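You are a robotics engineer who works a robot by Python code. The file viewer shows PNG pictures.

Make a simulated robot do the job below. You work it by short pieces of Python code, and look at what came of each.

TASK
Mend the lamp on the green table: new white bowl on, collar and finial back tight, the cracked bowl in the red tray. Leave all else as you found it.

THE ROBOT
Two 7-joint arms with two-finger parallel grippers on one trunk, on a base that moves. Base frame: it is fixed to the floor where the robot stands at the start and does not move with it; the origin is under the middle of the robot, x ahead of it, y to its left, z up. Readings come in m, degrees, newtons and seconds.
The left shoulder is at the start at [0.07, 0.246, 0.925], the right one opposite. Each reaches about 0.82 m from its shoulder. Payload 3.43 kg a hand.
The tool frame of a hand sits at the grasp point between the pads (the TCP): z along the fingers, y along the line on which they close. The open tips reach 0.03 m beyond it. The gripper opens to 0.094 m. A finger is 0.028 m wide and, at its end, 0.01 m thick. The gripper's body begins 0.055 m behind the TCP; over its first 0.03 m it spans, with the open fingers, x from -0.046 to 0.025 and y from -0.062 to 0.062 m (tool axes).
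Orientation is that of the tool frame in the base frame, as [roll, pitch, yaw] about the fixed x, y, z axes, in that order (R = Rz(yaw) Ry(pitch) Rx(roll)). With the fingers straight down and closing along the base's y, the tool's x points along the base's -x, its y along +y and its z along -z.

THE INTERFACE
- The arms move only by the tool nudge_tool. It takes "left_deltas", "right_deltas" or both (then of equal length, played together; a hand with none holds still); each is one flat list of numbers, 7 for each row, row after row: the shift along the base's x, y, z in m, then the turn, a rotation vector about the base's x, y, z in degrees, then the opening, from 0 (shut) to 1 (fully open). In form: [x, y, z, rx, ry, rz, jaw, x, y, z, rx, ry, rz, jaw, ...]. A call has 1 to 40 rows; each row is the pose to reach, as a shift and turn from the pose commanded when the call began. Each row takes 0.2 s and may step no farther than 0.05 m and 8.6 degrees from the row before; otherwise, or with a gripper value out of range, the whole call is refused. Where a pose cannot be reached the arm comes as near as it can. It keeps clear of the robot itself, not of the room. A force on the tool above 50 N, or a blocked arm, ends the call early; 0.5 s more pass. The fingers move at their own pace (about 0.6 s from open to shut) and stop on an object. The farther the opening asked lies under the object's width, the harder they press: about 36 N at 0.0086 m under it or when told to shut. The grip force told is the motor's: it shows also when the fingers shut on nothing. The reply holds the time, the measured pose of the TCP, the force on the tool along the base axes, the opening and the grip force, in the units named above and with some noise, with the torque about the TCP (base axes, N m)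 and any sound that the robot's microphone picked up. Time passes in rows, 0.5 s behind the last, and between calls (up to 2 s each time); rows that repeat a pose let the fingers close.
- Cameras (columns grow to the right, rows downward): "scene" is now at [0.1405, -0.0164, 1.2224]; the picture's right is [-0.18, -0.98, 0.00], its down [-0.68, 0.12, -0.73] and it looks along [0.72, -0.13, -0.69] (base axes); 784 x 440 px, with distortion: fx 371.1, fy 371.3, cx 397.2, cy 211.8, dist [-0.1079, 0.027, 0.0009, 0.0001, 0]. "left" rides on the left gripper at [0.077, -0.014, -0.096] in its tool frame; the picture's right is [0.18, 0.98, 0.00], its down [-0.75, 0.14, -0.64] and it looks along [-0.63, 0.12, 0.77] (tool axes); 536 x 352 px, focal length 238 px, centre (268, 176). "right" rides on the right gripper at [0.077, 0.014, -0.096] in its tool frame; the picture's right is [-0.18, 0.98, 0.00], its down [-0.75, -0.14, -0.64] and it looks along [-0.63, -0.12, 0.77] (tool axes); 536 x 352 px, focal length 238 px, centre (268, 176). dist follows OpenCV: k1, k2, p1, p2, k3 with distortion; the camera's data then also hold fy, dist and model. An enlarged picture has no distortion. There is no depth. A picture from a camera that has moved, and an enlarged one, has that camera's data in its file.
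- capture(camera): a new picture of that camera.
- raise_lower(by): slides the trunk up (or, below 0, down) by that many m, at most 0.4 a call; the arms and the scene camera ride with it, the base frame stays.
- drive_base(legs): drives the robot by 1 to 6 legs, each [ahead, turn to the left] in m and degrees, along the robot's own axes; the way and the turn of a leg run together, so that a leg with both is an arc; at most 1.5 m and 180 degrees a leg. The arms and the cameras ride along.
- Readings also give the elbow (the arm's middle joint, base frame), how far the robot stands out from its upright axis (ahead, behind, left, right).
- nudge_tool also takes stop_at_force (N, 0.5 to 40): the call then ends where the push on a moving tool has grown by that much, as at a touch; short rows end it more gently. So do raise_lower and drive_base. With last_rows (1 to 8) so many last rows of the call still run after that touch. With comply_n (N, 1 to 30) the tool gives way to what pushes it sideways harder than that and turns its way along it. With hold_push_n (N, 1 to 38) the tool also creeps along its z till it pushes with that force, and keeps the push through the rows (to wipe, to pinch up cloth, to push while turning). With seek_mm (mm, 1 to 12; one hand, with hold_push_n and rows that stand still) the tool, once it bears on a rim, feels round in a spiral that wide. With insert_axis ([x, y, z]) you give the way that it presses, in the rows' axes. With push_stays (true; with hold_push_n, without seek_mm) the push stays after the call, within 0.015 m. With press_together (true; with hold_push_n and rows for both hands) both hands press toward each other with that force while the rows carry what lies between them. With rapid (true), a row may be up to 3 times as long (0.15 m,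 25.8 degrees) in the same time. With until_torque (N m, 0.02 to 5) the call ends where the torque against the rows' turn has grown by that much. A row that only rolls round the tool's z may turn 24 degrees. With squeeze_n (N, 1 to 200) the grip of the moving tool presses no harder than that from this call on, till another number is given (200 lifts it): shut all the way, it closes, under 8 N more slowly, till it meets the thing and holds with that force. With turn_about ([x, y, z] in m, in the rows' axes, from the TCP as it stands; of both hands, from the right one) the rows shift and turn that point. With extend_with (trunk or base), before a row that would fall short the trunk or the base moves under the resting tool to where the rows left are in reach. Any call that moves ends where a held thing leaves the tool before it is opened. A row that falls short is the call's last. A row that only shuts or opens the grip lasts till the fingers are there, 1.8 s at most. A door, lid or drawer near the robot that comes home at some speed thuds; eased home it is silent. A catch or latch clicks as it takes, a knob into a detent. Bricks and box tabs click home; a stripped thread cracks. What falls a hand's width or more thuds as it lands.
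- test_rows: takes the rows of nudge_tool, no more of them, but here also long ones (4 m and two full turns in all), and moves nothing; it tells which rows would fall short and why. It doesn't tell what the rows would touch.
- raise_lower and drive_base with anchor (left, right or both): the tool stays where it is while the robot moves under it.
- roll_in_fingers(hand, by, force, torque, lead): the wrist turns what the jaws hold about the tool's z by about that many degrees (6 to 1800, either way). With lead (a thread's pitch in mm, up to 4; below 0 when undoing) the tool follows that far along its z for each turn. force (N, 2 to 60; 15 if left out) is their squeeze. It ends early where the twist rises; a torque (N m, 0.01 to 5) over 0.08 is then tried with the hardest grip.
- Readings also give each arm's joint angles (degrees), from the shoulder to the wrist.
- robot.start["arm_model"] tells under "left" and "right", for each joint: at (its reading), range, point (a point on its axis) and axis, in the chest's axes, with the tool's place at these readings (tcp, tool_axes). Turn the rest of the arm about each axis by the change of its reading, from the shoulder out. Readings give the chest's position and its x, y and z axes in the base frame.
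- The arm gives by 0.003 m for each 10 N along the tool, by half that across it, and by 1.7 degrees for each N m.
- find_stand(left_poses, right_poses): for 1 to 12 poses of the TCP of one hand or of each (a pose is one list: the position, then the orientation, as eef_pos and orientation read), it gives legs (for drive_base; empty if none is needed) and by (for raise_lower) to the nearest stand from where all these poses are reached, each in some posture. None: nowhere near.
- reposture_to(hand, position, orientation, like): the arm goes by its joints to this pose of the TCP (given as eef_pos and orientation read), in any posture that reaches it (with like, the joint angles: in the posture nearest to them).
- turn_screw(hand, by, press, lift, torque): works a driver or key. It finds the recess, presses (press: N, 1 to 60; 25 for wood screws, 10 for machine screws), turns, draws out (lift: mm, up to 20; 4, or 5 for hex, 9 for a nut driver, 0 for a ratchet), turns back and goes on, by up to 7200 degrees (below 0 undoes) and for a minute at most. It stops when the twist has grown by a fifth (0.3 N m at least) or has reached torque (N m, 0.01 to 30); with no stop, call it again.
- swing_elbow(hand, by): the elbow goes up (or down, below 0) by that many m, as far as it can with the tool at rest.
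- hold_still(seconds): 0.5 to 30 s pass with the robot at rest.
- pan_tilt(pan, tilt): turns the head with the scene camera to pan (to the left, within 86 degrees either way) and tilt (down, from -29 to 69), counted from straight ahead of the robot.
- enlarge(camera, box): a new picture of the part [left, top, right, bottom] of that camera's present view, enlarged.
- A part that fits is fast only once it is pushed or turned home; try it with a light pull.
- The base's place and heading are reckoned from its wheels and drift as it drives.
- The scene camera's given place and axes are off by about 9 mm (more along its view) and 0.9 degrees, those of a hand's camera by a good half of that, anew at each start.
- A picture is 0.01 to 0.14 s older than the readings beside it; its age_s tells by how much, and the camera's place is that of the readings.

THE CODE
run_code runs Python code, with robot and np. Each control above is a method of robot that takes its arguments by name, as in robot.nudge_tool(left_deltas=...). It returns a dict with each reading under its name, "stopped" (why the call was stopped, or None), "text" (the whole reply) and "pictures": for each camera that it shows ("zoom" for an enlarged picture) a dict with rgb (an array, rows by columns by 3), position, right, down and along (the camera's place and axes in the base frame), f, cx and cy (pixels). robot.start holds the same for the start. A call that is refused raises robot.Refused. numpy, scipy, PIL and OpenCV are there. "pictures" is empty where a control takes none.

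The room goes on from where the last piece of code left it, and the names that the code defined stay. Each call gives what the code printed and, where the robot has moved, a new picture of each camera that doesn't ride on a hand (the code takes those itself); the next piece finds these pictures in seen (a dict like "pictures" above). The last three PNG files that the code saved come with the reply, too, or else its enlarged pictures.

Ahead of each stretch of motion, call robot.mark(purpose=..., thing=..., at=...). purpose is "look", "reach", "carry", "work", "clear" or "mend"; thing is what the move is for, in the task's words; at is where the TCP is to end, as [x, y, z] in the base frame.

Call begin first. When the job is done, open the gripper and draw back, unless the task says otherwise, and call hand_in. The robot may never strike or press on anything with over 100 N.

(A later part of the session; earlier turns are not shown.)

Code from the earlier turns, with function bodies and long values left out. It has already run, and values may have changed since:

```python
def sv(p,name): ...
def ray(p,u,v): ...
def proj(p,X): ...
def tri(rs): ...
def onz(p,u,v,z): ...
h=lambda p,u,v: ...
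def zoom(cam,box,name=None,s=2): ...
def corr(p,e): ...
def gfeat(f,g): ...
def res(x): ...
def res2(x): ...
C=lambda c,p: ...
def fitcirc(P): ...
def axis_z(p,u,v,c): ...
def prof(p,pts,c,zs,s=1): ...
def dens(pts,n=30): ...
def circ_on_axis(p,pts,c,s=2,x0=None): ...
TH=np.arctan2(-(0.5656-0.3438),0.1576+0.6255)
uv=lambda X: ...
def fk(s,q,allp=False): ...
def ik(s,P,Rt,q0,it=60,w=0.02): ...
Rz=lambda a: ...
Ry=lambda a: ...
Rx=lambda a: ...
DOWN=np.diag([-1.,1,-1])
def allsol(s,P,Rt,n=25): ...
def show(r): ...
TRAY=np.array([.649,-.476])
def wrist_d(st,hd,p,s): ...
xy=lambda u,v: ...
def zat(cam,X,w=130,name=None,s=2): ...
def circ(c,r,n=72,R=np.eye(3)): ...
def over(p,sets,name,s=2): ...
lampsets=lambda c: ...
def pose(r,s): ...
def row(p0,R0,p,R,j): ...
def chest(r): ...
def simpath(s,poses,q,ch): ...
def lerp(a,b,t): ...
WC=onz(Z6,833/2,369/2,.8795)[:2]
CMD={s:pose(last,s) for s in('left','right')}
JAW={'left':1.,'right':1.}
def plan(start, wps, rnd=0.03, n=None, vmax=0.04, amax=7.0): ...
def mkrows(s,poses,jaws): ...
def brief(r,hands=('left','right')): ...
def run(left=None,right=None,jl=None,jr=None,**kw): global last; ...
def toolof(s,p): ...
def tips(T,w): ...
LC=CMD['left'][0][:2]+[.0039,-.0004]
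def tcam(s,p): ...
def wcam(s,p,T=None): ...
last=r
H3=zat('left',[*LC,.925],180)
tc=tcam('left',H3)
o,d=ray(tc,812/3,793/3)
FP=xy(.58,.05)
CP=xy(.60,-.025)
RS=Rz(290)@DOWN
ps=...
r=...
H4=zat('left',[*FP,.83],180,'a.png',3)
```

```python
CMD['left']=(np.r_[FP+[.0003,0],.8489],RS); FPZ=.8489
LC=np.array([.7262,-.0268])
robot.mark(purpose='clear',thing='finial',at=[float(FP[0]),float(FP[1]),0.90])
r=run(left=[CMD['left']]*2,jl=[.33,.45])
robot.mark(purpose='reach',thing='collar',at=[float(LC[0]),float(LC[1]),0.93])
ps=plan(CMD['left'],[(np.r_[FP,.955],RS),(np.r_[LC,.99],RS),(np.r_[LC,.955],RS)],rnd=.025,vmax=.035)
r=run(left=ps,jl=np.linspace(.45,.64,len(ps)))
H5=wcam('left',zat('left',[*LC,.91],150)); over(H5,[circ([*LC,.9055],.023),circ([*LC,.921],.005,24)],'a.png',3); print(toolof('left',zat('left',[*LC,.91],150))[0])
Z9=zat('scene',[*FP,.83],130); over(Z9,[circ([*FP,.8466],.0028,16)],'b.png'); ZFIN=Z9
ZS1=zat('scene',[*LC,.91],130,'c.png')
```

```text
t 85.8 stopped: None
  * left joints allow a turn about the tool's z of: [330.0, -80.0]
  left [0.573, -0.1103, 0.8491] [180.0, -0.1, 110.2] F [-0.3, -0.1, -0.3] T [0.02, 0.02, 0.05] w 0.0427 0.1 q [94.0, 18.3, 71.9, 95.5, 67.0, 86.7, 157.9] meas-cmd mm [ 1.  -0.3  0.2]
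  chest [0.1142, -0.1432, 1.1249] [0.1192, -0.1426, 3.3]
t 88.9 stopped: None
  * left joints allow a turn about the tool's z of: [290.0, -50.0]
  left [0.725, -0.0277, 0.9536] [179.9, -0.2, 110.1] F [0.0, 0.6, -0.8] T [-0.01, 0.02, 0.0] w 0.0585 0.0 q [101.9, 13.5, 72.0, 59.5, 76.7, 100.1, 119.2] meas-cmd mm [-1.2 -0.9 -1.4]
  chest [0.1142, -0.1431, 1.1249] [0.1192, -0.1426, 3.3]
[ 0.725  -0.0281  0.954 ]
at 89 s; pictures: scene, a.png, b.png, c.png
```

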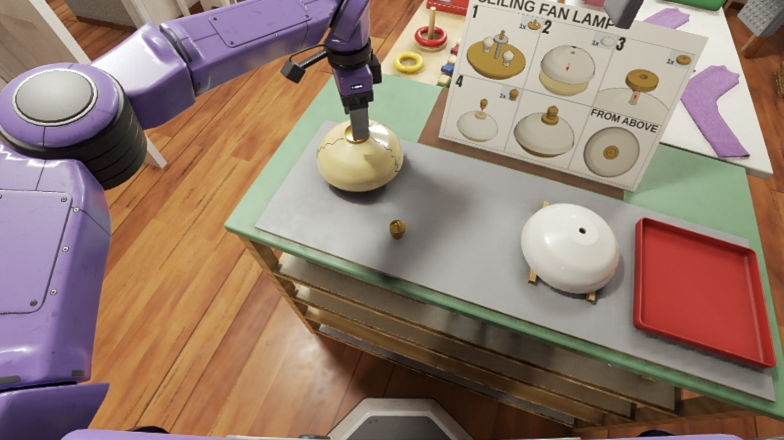

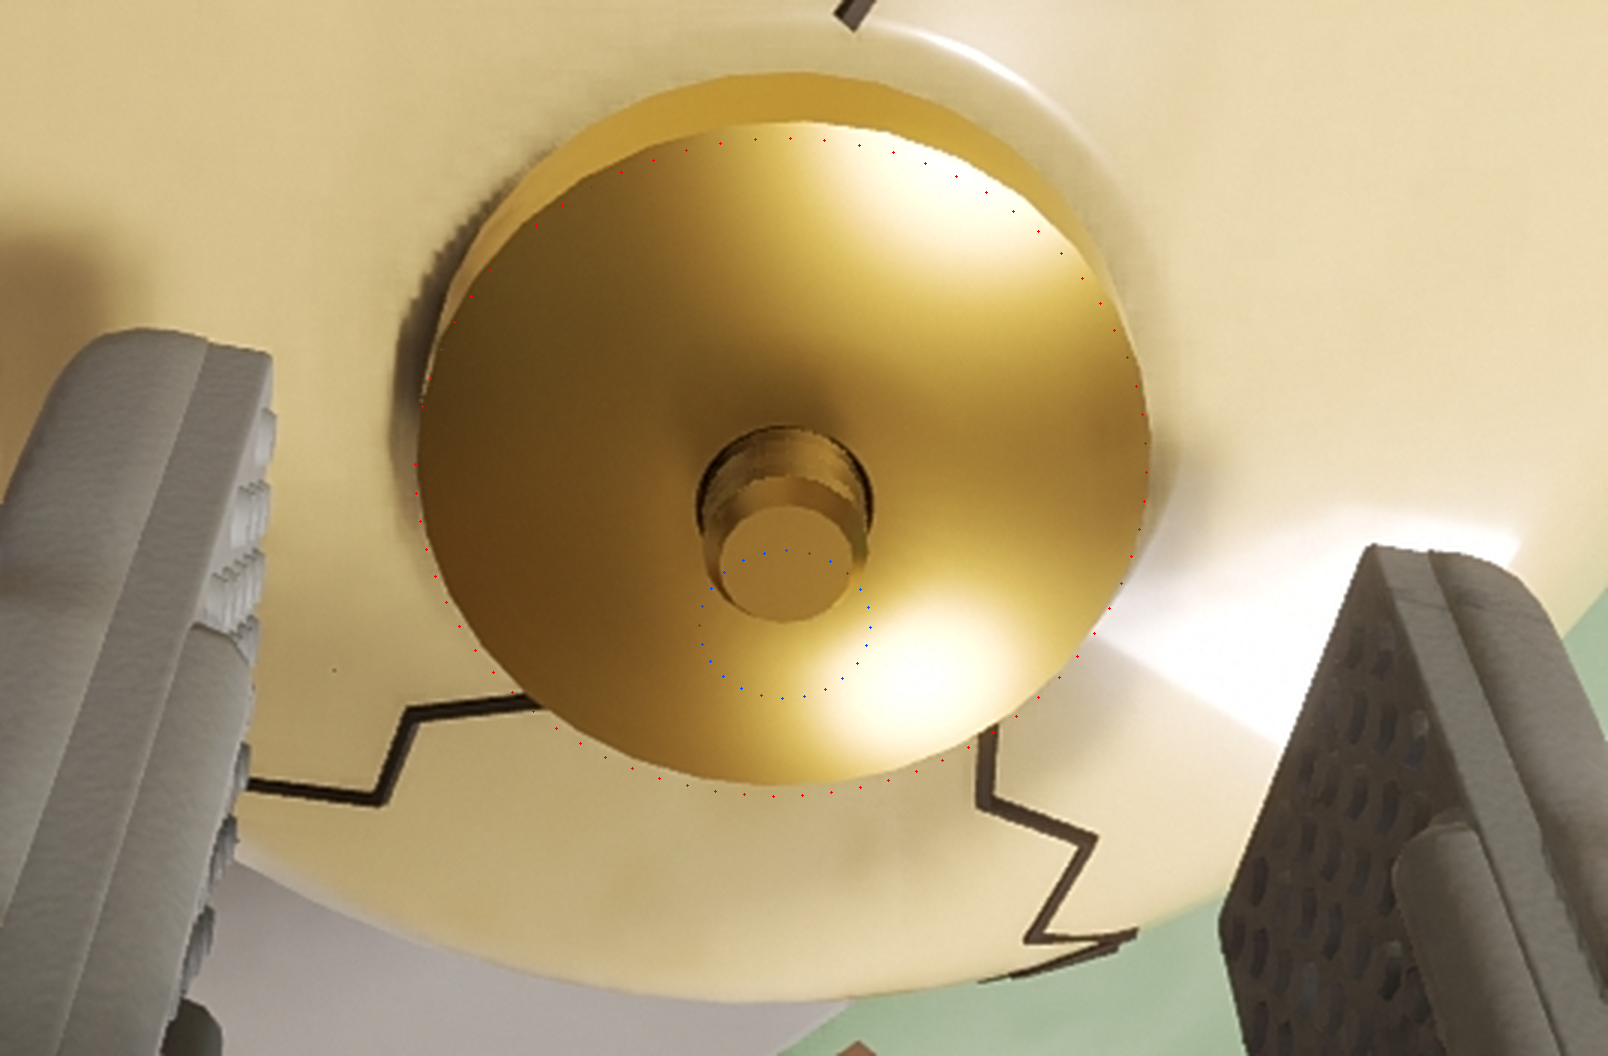

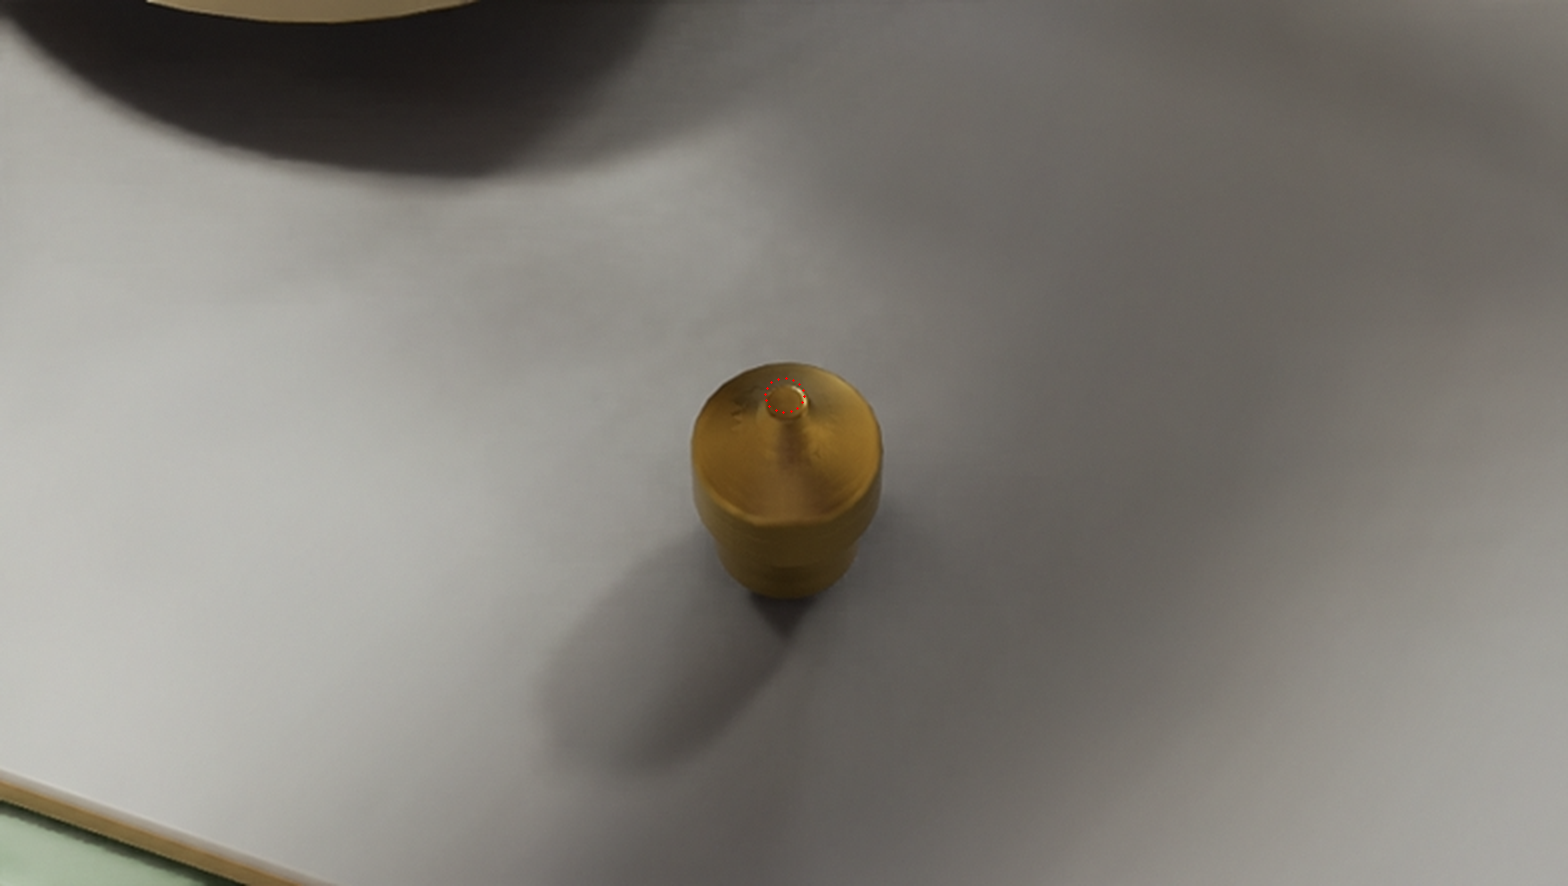

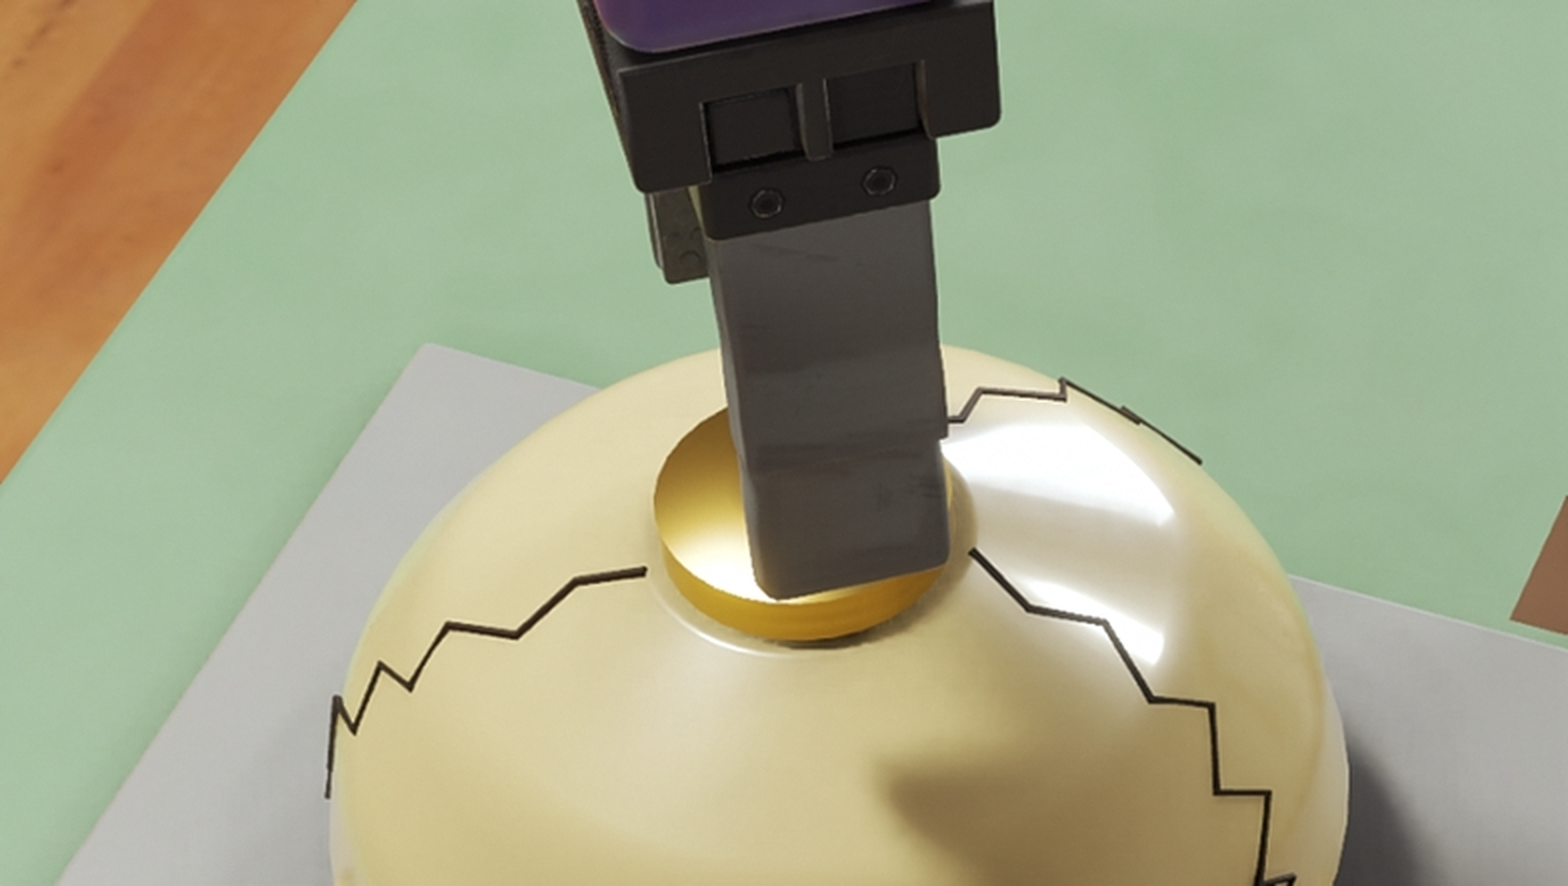

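```python
CMD['left']=(np.array([.7252,-.0277,.9540]),RS)
H5=wcam('left',H5)
cpts=[(419,460),(450,325),(540,213),(660,141),(800,121),(930,150),(1040,222),(1125,330),(1152,450),(1115,600),(1000,722),(880,775),(780,786),(660,767),(540,705),(450,590)]
cc=fitcirc([onz(H5,u/3,v/3,.9055) for u,v in cpts]); print(cc)
hh=fitcirc([onz(H5,u/3,v/3,.9055) for u,v in [(696,505),(720,450),(785,425),(850,448),(874,505)]]); print(hh)
print('stem top',axis_z(H5,786/3,564/3,cc[0][:2]), fitcirc([onz(H5,u/3,v/3,.915) for u,v in [(720,565),(786,505),(852,564),(786,622)]]))
LC=cc[0][:2].copy()
r=run(left=[(np.r_[LC,z],RS) for z in (.949,.944,.939,.935,.932,.9298)],stop_at_force=4)
H6=wcam('left',zat('left',[*LC,.905],150)); over(H6,[circ([*LC,.9055],.023),circ([*LC,.915],.004,24)],'a.png',3)
if not r['stopped']:
    r=run(left=[CMD['left']]*2,jl=[.5,.435])
    H7=wcam('left',zat('left',[*LC,.905],150)); over(H7,[circ([*LC,.9055],.023),circ([*LC,.915],.004,24)],'b.png',3)
```

```text
(array([ 0.7247, -0.0264,  0.0228]), np.float64(0.0003195928590035077))
(array([ 0.7255, -0.0276,  0.0056]), np.float64(3.8761015954911875e-05))
stem top (np.float64(0.9151522872159281), np.float64(9.110642140793085e-05)) (array([ 0.7247, -0.0266,  0.004 ]), np.float64(1.5054072410896312e-05))
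t 90.6 stopped: None
  * left joints allow a turn about the tool's z of: [290.0, -50.0]
  left [0.7256, -0.0267, 0.9314] [179.8, -0.2, 110.1] F [0.1, 0.0, -0.7] T [0.01, 0.03, 0.01] w 0.0585 0.1 q [99.5, 14.0, 71.8, 60.2, 76.1, 97.4, 120.7] meas-cmd mm [ 0.9 -0.3  1.6]
  chest [0.1142, -0.1431, 1.1249] [0.1192, -0.1426, 3.3]
t 91.3 stopped: None
  * left joints allow a turn about the tool's z of: [290.0, -50.0]
  left [0.7259, -0.0264, 0.9312] [179.9, 0.2, 110.1] F [-0.7, 0.0, 0.7] T [0.0, 0.01, -0.06] w 0.0455 15.9 q [99.4, 14.2, 72.1, 60.3, 76.2, 97.2, 120.7] meas-cmd mm [1.2 0.  1.4]
  chest [0.1141, -0.1432, 1.1249] [0.1192, -0.1426, 3.3]
at 91 s; pictures: scene, a.png, b.png
```

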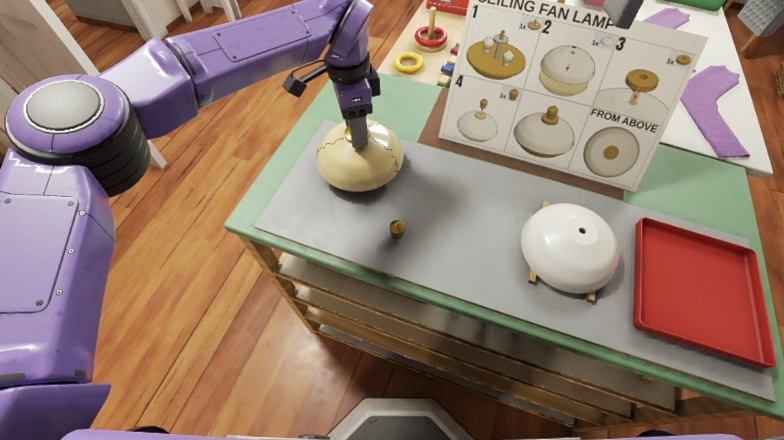

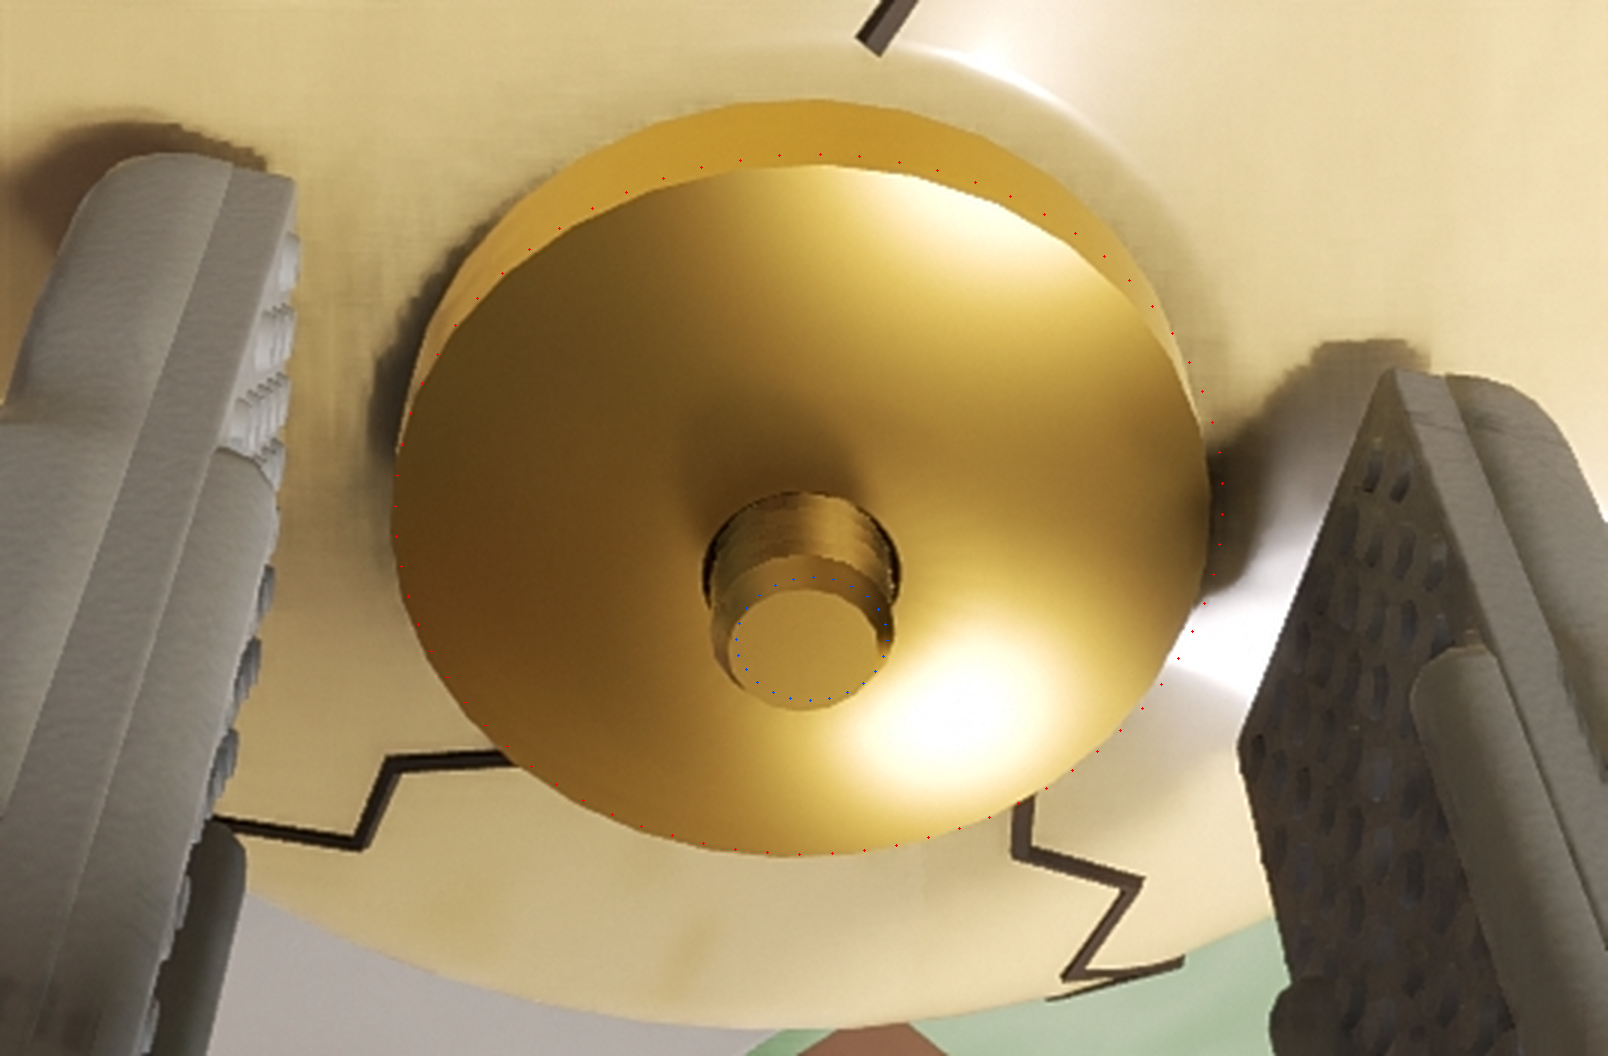

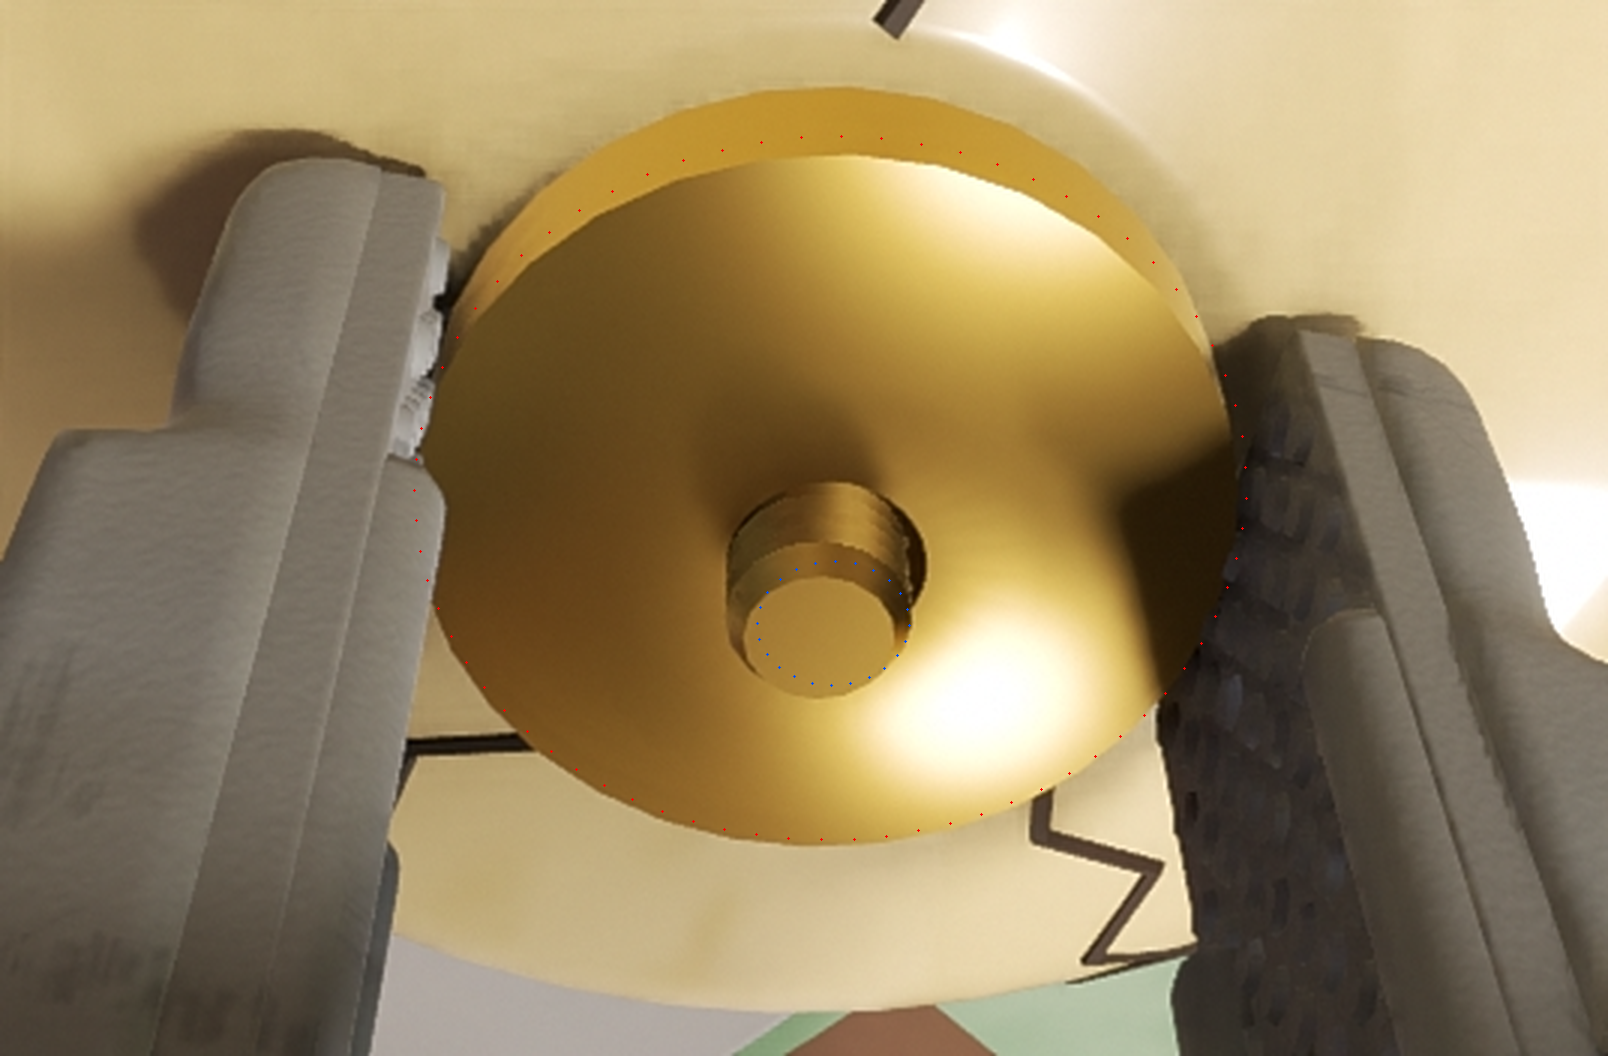

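```python
CMD['left']=(np.array([.7255,-.0265,.9309]),RS); LC=np.array([.7252,-.0268])
RC=Rz(280)@DOWN
robot.mark(purpose='carry',thing='collar',at=[float(CP[0]),float(CP[1]),0.842])
p0=CMD['left'][0].copy()
r=run(left=[(p0+[-.0004,0,z],RS) for z in (.004,.009,.014,.019)],stop_at_force=6)
if not r['stopped']:
    ps=plan(CMD['left'],[(p0+[0,0,.045],RS),(np.r_[CP,.95],RC),(np.r_[CP,.848],RC)],rnd=.02,vmax=.03)
    print(robot.test_rows(left_deltas=mkrows('left',ps,JAW['left']))['text'])
    r=run(left=ps)
    if not r['stopped']:
        r=run(left=[(np.r_[CP,z],RC) for z in np.arange(.8465,.8349,-.0015)],stop_at_force=2.5)
H4=zat('left',[*CP,.815],150,'a.png',3); print(toolof('left',H4)[0],CP)
```

```text
t 92.6 stopped: None
  * left joints allow a turn about the tool's z of: [290.0, -50.0]
  left [0.7243, -0.0266, 0.9488] [179.9, 0.3, 110.1] F [1.2, 0.3, -0.4] T [0.0, -0.04, 0.05] w 0.045 16.1 q [101.4, 14.4, 72.2, 60.6, 76.6, 99.1, 119.8] meas-cmd mm [-0.8 -0.1 -1.1]
  chest [0.1141, -0.1431, 1.1249] [0.1192, -0.1426, 3.3]
every row is in reach
t 96.4 stopped: None
  * left joints allow a turn about the tool's z of: [320.0, -20.0]
  left [0.5722, -0.188, 0.8473] [179.8, 0.0, 100.0] F [0.3, 0.1, -0.5] T [-0.02, -0.01, -0.02] w 0.045 16.3 q [92.4, 4.3, 73.1, 84.0, 68.5, 87.5, 150.0] meas-cmd mm [ 1.7 -0.4 -0.7]
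  chest [0.1141, -0.1432, 1.1249] [0.1192, -0.1426, 3.3]
t 98.4 stopped: stopped in row 7 (left hand): the force on the tool changed by as much as was asked; the commanded pose now lies on the row's line, as far along as the tool got
  * left joints allow a turn about the tool's z of: [320.0, -20.0]
  * stopped in row 7 (left hand): the force on the tool changed by as much as was asked; the commanded pose now lies on the row's line, as far along as the tool got
  left [0.5705, -0.1871, 0.8418] [179.8, 0.1, 99.9] F [-0.3, 0.0, 0.6] T [-0.01, 0.01, -0.01] w 0.045 16.2 q [91.9, 4.3, 72.8, 84.1, 68.1, 87.0, 150.4] meas-cmd mm [0. 0. 0.]
  chest [0.1142, -0.1432, 1.1248] [0.1192, -0.1426, 3.3]
[ 0.5696 -0.1887  0.8409] [ 0.5705 -0.1876]
at 98 s; pictures: scene, a.png
```

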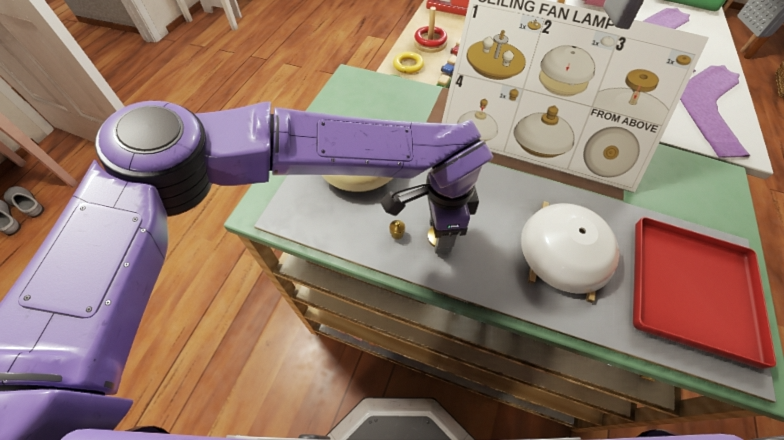

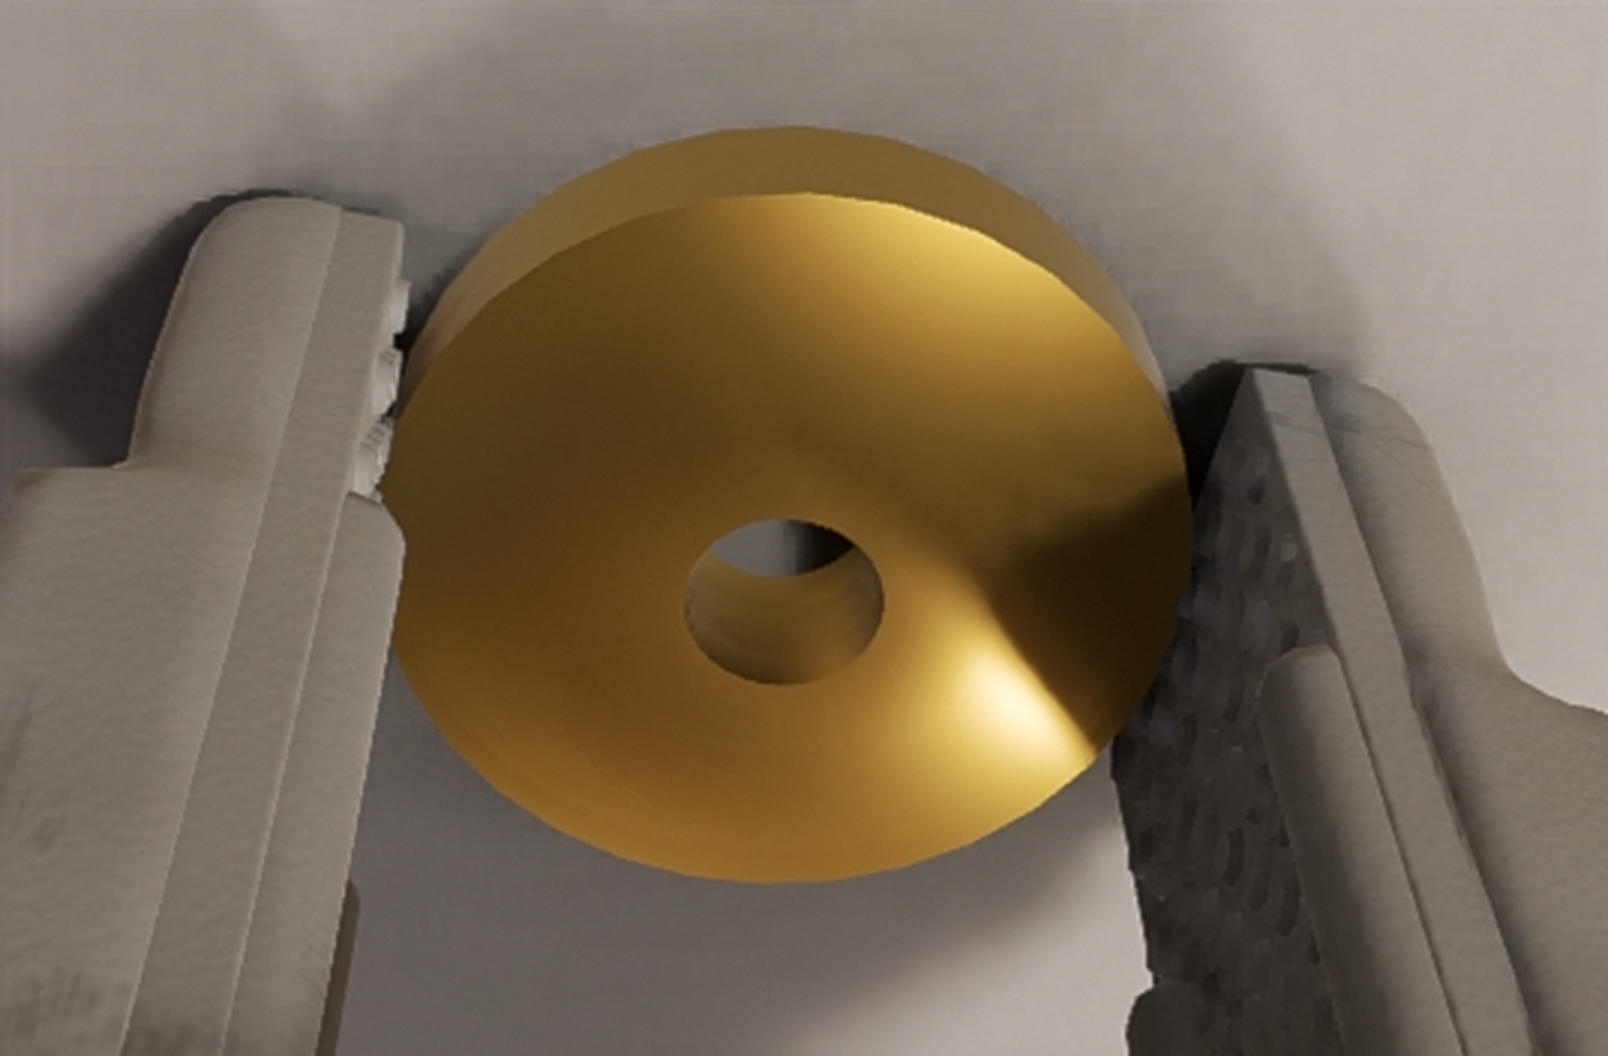

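```python
CMD['left']=(np.r_[CP,.8413],RC); CPZ=.8413
TAU=6.; ZRIM=.8392
def hold(c,phi,gap=0.,hc=.007):
    out={}
    for s,yw in (('left',270),('right',90)):
        R=Rz(phi+yw)@DOWN@Ry(-TAU); a=(Rz(phi+yw)@DOWN)[:,0]
        corner=np.array(c)+a*(.0688+gap)+[0,0,hc]
        out[s]=(corner-R@[-.014,0,.03],R)
    return out
PH=-3.
G0=hold([*LC,ZRIM],PH); print(G0)
Gp=hold([*LC,ZRIM+.03],PH,.008); Gu=hold([*LC,ZRIM+.11],PH,.012)
cL=[(np.r_[CP,.95],RC),(np.r_[(CP+Gu['left'][0][:2])/2+[-.01,.02],1.0],lerp(CMD['left'],Gu['left'],.6)[1]),Gu['left'],Gp['left']]
cR=[(Gu['right'][0]+[-.10,-.15,.16],lerp(CMD['right'],Gu['right'],.55)[1]),Gu['right'],Gp['right']]
N=23
pL=plan(CMD['left'],cL,n=N); pR=plan(CMD['right'],cR,n=N)
print([round(float(np.linalg.norm(a[0][:2]-b[0][:2])),3) for a,b in zip(pL,pR)])
G1=hold([*LC,.94],PH); ch=chest(last); CARRY=(ch[0]+ch[1]@[.49,-.04,0])[:2]; G2=hold([*CARRY,.95],3.3+10)
ex=lambda s:[G0[s],G1[s],G2[s]]
print(robot.test_rows(left_deltas=mkrows('left',pL+ex('left'),1),right_deltas=mkrows('right',pR+ex('right'),1))['text'])
TH_=np.degrees(TH); HT=TH_-23
ch2=(ch[0],Rz(HT)); G3=hold([*(ch2[0]+ch2[1]@[.49,-.04,0])[:2],.95],HT+10); G4=hold([*xy(*TRAY),.813],TH_); G5=hold([*WC,.82],TH_-10)
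for s,pp in (('left',pL),('right',pR)):
    o=simpath(s,pp+ex(s),last[s+'_joint angles'],ch)
    print(s,[np.round(q) for q,e in o[-3:]],max(e for q,e in o))
    o=simpath(s,[G3[s],lerp(G3[s],G4[s],.5),G4[s],G5[s]],o[-1][0],ch2); print([np.round(q) for q,e in o],max(e for q,e in o))
```

```text
{'left': (array([0.7297, 0.0589, 0.8746]), array([[ 0.052 ,  0.9986, -0.0055],
       [ 0.9932, -0.0523, -0.1044],
       [-0.1045,  0.    , -0.9945]])), 'right': (array([ 0.7207, -0.1125,  0.8746]), array([[-0.052 , -0.9986,  0.0055],
       [-0.9932,  0.0523,  0.1044],
       [-0.1045,  0.    , -0.9945]]))}
[0.149, 0.145, 0.139, 0.131, 0.122, 0.118, 0.126, 0.142, 0.16, 0.178, 0.19, 0.195, 0.197, 0.199, 0.2, 0.202, 0.202, 0.198, 0.193, 0.191, 0.189, 0.188, 0.188]
every row is in reach
left [array([95., 26., 69., 63., 83., 87., 91.]), array([106.,  26.,  69.,  63.,  85.,  98.,  87.]), array([110.,  29.,  76., 101.,  80.,  92., 141.])] 3.236828524569469e-16
[array([110.,  29.,  76., 101.,  80.,  92., 141.]), array([ 99.,  16.,  75.,  83.,  76.,  87., 146.]), array([ 88.,  -2.,  76.,  55.,  74.,  85., 145.]), array([ 95.,  44.,  71., 104.,  69.,  81., 138.])] 2.3551386880256624e-16
right [array([ 96.,   4.,  65.,  54., -42., -82., -15.]), array([106.,   5.,  68.,  55., -33., -94., -11.]), array([116.,  37.,  66.,  99., -40., -91., -19.])] 3.7980541443560803e-16
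[array([116.,  37.,  66.,  99., -39., -90., -19.]), array([105.,  35.,  65.,  82., -44., -88., -40.]), array([ 92.,  27.,  67.,  54., -43., -87., -64.]), array([100.,  14.,  62.,  80., -49., -75., -24.])] 3.7238012298709097e-16
at 98 s; pictures: scene
```

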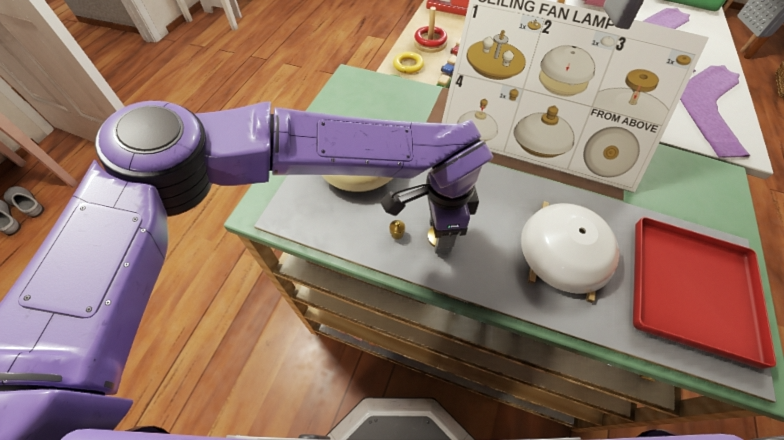

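```python
robot.mark(purpose='clear',thing='collar',at=[float(CP[0]),float(CP[1]),0.90])
r=run(left=[CMD['left']]*2,jl=[.53,.62])
pL=plan(CMD['left'],cL,n=22); pR=[CMD['right']]*4+plan(CMD['right'],cR,n=22); pL=pL+[pL[-1]]*4
print([round(float(np.linalg.norm(a[0][:2]-b[0][:2])),3) for a,b in zip(pL,pR)])
robot.mark(purpose='reach',thing='cracked bowl',at=[float(x) for x in G0['right'][0]])
r=run(left=pL,right=pR,jl=np.minimum(1,np.linspace(.62,1.4,len(pL))),jr=1.)
for s,nm in (('left','a.png'),('right','b.png')):
    p=C(s,robot.capture(camera=s)['pictures'][s]); print(s,toolof(s,p)[0]-CMD[s][0])
    p=zat(s,CMD[s][0]+[0,0,-.05],300)
    over(p,[circ([*LC,ZRIM],.085,300)],nm,3); globals()['HB'+s]=p
```

```text
t 99.4 stopped: None
  * left joints allow a turn about the tool's z of: [320.0, -20.0]
  left [0.5708, -0.1872, 0.8414] [179.8, 0.0, 100.0] F [0.0, -0.7, 0.2] T [-0.01, 0.01, 0.01] w 0.058 0.1 q [91.8, 4.2, 72.8, 83.9, 68.2, 87.0, 150.3] meas-cmd mm [0.3 0.4 0.1]
  chest [0.1142, -0.1432, 1.1249] [0.1192, -0.1426, 3.3]
[0.15, 0.15, 0.15, 0.15, 0.149, 0.152, 0.165, 0.184, 0.201, 0.218, 0.236, 0.253, 0.27, 0.284, 0.29, 0.292, 0.287, 0.27, 0.246, 0.223, 0.202, 0.192, 0.189, 0.188, 0.188, 0.188]
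t 105.2 stopped: None
  * left joints allow a turn about the tool's z of: [260.0, -80.0]
  * right joints allow a turn about the tool's z of: [220.0, -170.0]
  left [0.7296, 0.0683, 0.9054] [-179.9, 6.0, 87.0] F [0.2, 0.1, -0.4] T [-0.01, 0.01, 0.0] w 0.0934 0.0 q [96.8, 27.9, 72.4, 64.0, 79.9, 92.1, 89.3] meas-cmd mm [-0.5  1.4  0.8]
  right [0.7206, -0.1208, 0.9038] [179.7, 5.9, -92.9] F [-0.3, 0.2, -0.6] T [-0.02, -0.03, 0.0] w 0.094 0.1 q [89.3, 8.9, 85.2, 57.5, -54.9, -96.8, -6.3] meas-cmd mm [ 0.3 -0.3 -0.8]
  chest [0.1142, -0.143, 1.1249] [0.1192, -0.1426, 3.3]
left [-0.0014  0.0024  0.0008]
right [-0.0002 -0.001   0.0016]
at 105 s; pictures: scene, a.png, b.png
```

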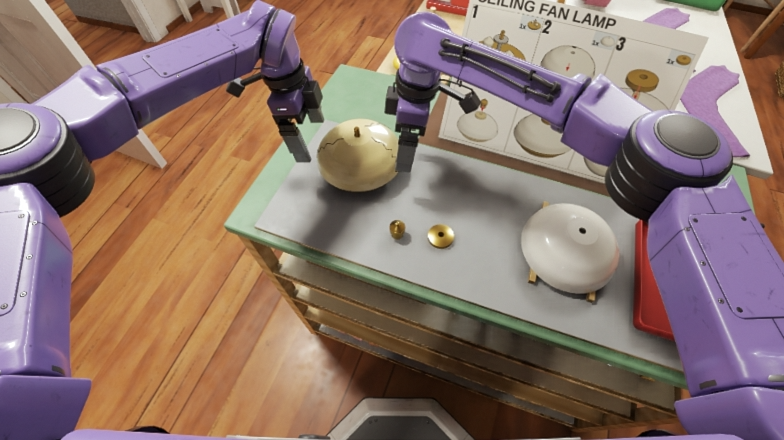

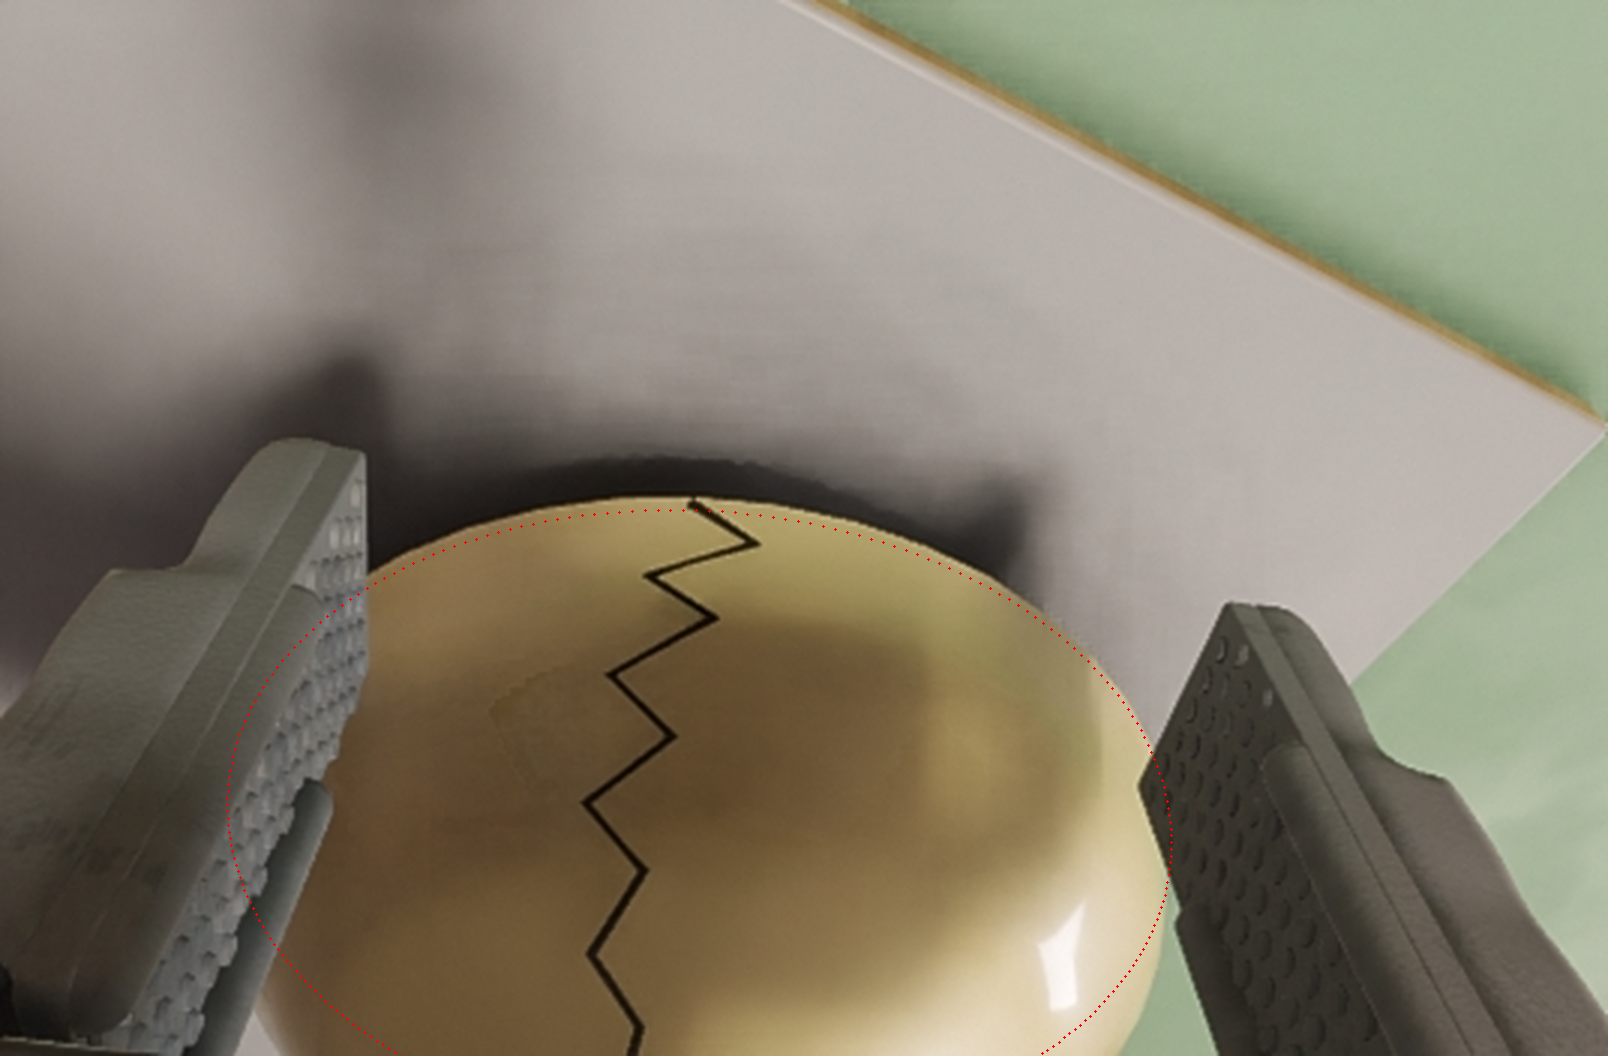

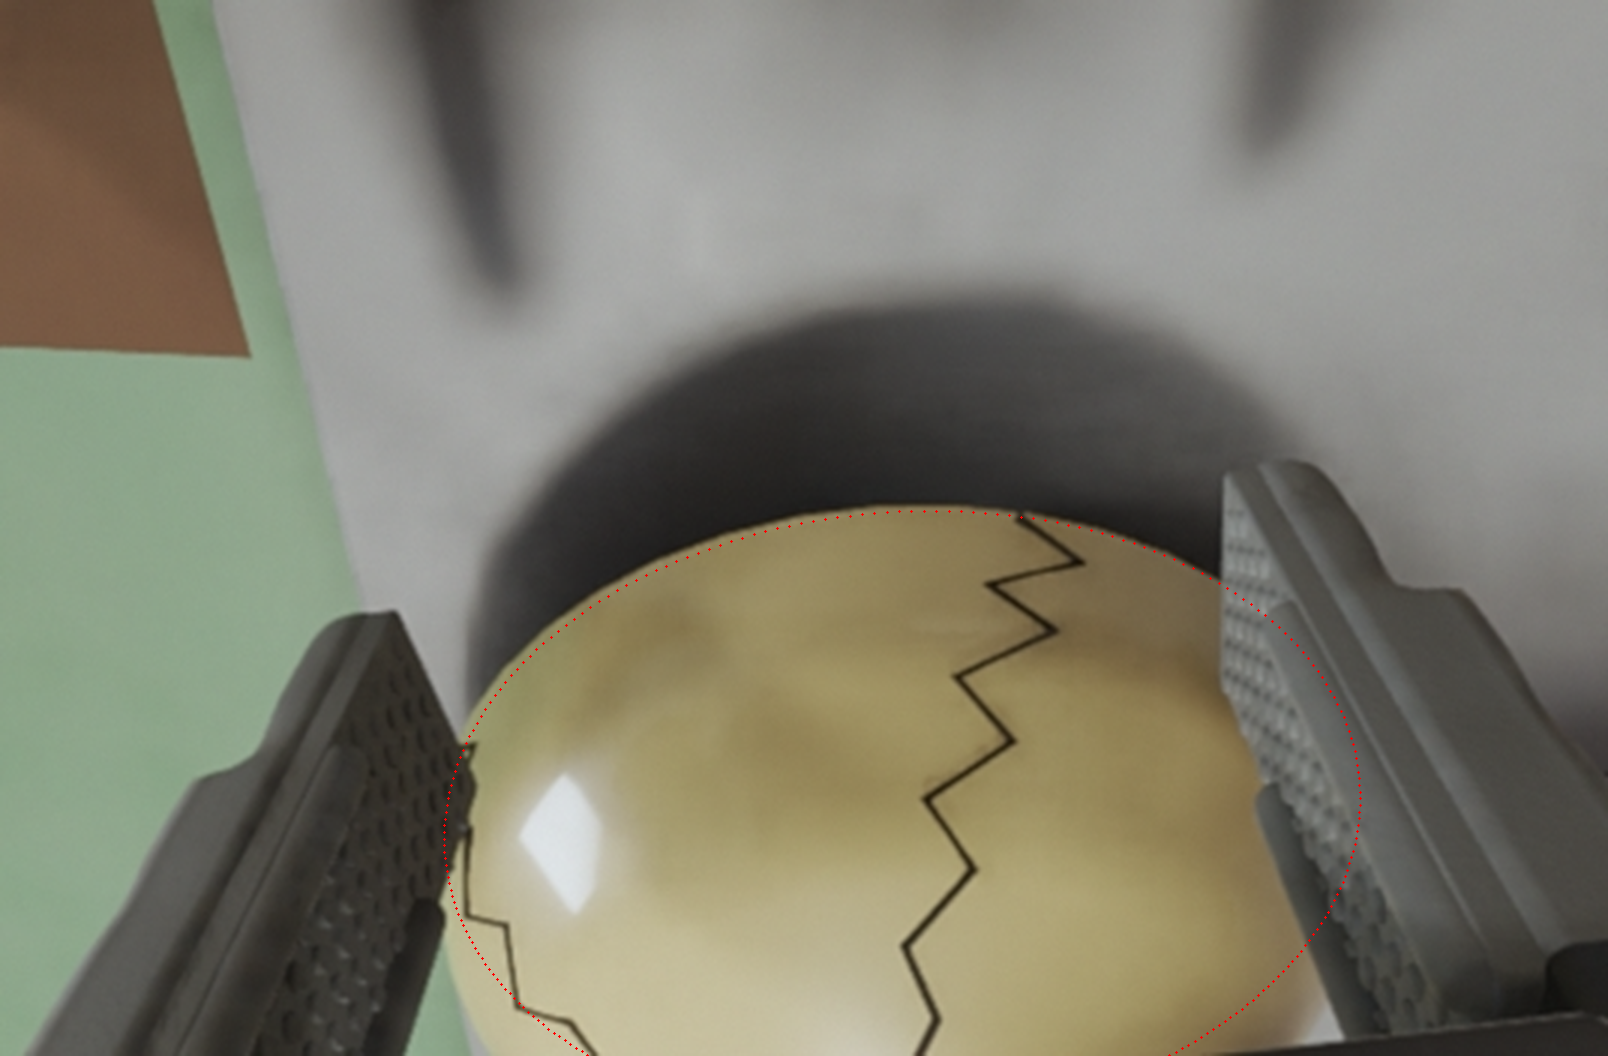

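```python
CMD['left']=(CMD['left'][0]+[-.0006,.0012,.0006],CMD['left'][1])
ZRIM=.8385
Ga=hold([*LC,ZRIM+.006],PH,.005); Gb=hold([*LC,ZRIM],PH,.002)
r=run(left=plan(CMD['left'],[Ga['left'],Gb['left']],n=5,rnd=.005),right=plan(CMD['right'],[Ga['right'],Gb['right']],n=5,rnd=.005),stop_at_force=4)
ZB0=zat('scene',[*LC,.90],130); 
ZB1=zat('scene',[*LC,.88],190,'c.png')
def handpics(c,zr):
    for s,nm in (('left','a.png'),('right','b.png')):
        p=zat(s,CMD[s][0]+[0,0,-.03],300); print(s,np.round(1000*(toolof(s,p)[0]-CMD[s][0]),1))
        over(p,[circ([*c,zr],.085,300)],nm,2); globals()['HB'+s]=p
handpics(LC,ZRIM)
```

```text
t 107.0 stopped: None
  * left joints allow a turn about the tool's z of: [260.0, -80.0]
  * right joints allow a turn about the tool's z of: [220.0, -170.0]
  left [0.7305, 0.0609, 0.8745] [-179.8, 6.0, 87.0] F [0.2, 0.1, 0.6] T [0.0, -0.01, 0.0] w 0.0934 0.0 q [93.2, 26.2, 72.4, 62.0, 79.7, 88.8, 90.5] meas-cmd mm [ 0.7 -0.   0.6]
  right [0.7179, -0.1144, 0.8737] [179.8, 5.9, -93.0] F [0.6, 1.3, 0.5] T [-0.02, 0.02, 0.02] w 0.094 0.1 q [87.0, 7.4, 83.3, 56.0, -57.2, -92.8, -8.1] meas-cmd mm [-2.7  0.1 -0.2]
  chest [0.1143, -0.143, 1.1249] [0.1192, -0.1426, 3.3]
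left [ 1.3  1.1 -1.7]
right [-1.7 -1.5 -0.1]
at 107 s; pictures: scene, c.png, a.png, b.png
```

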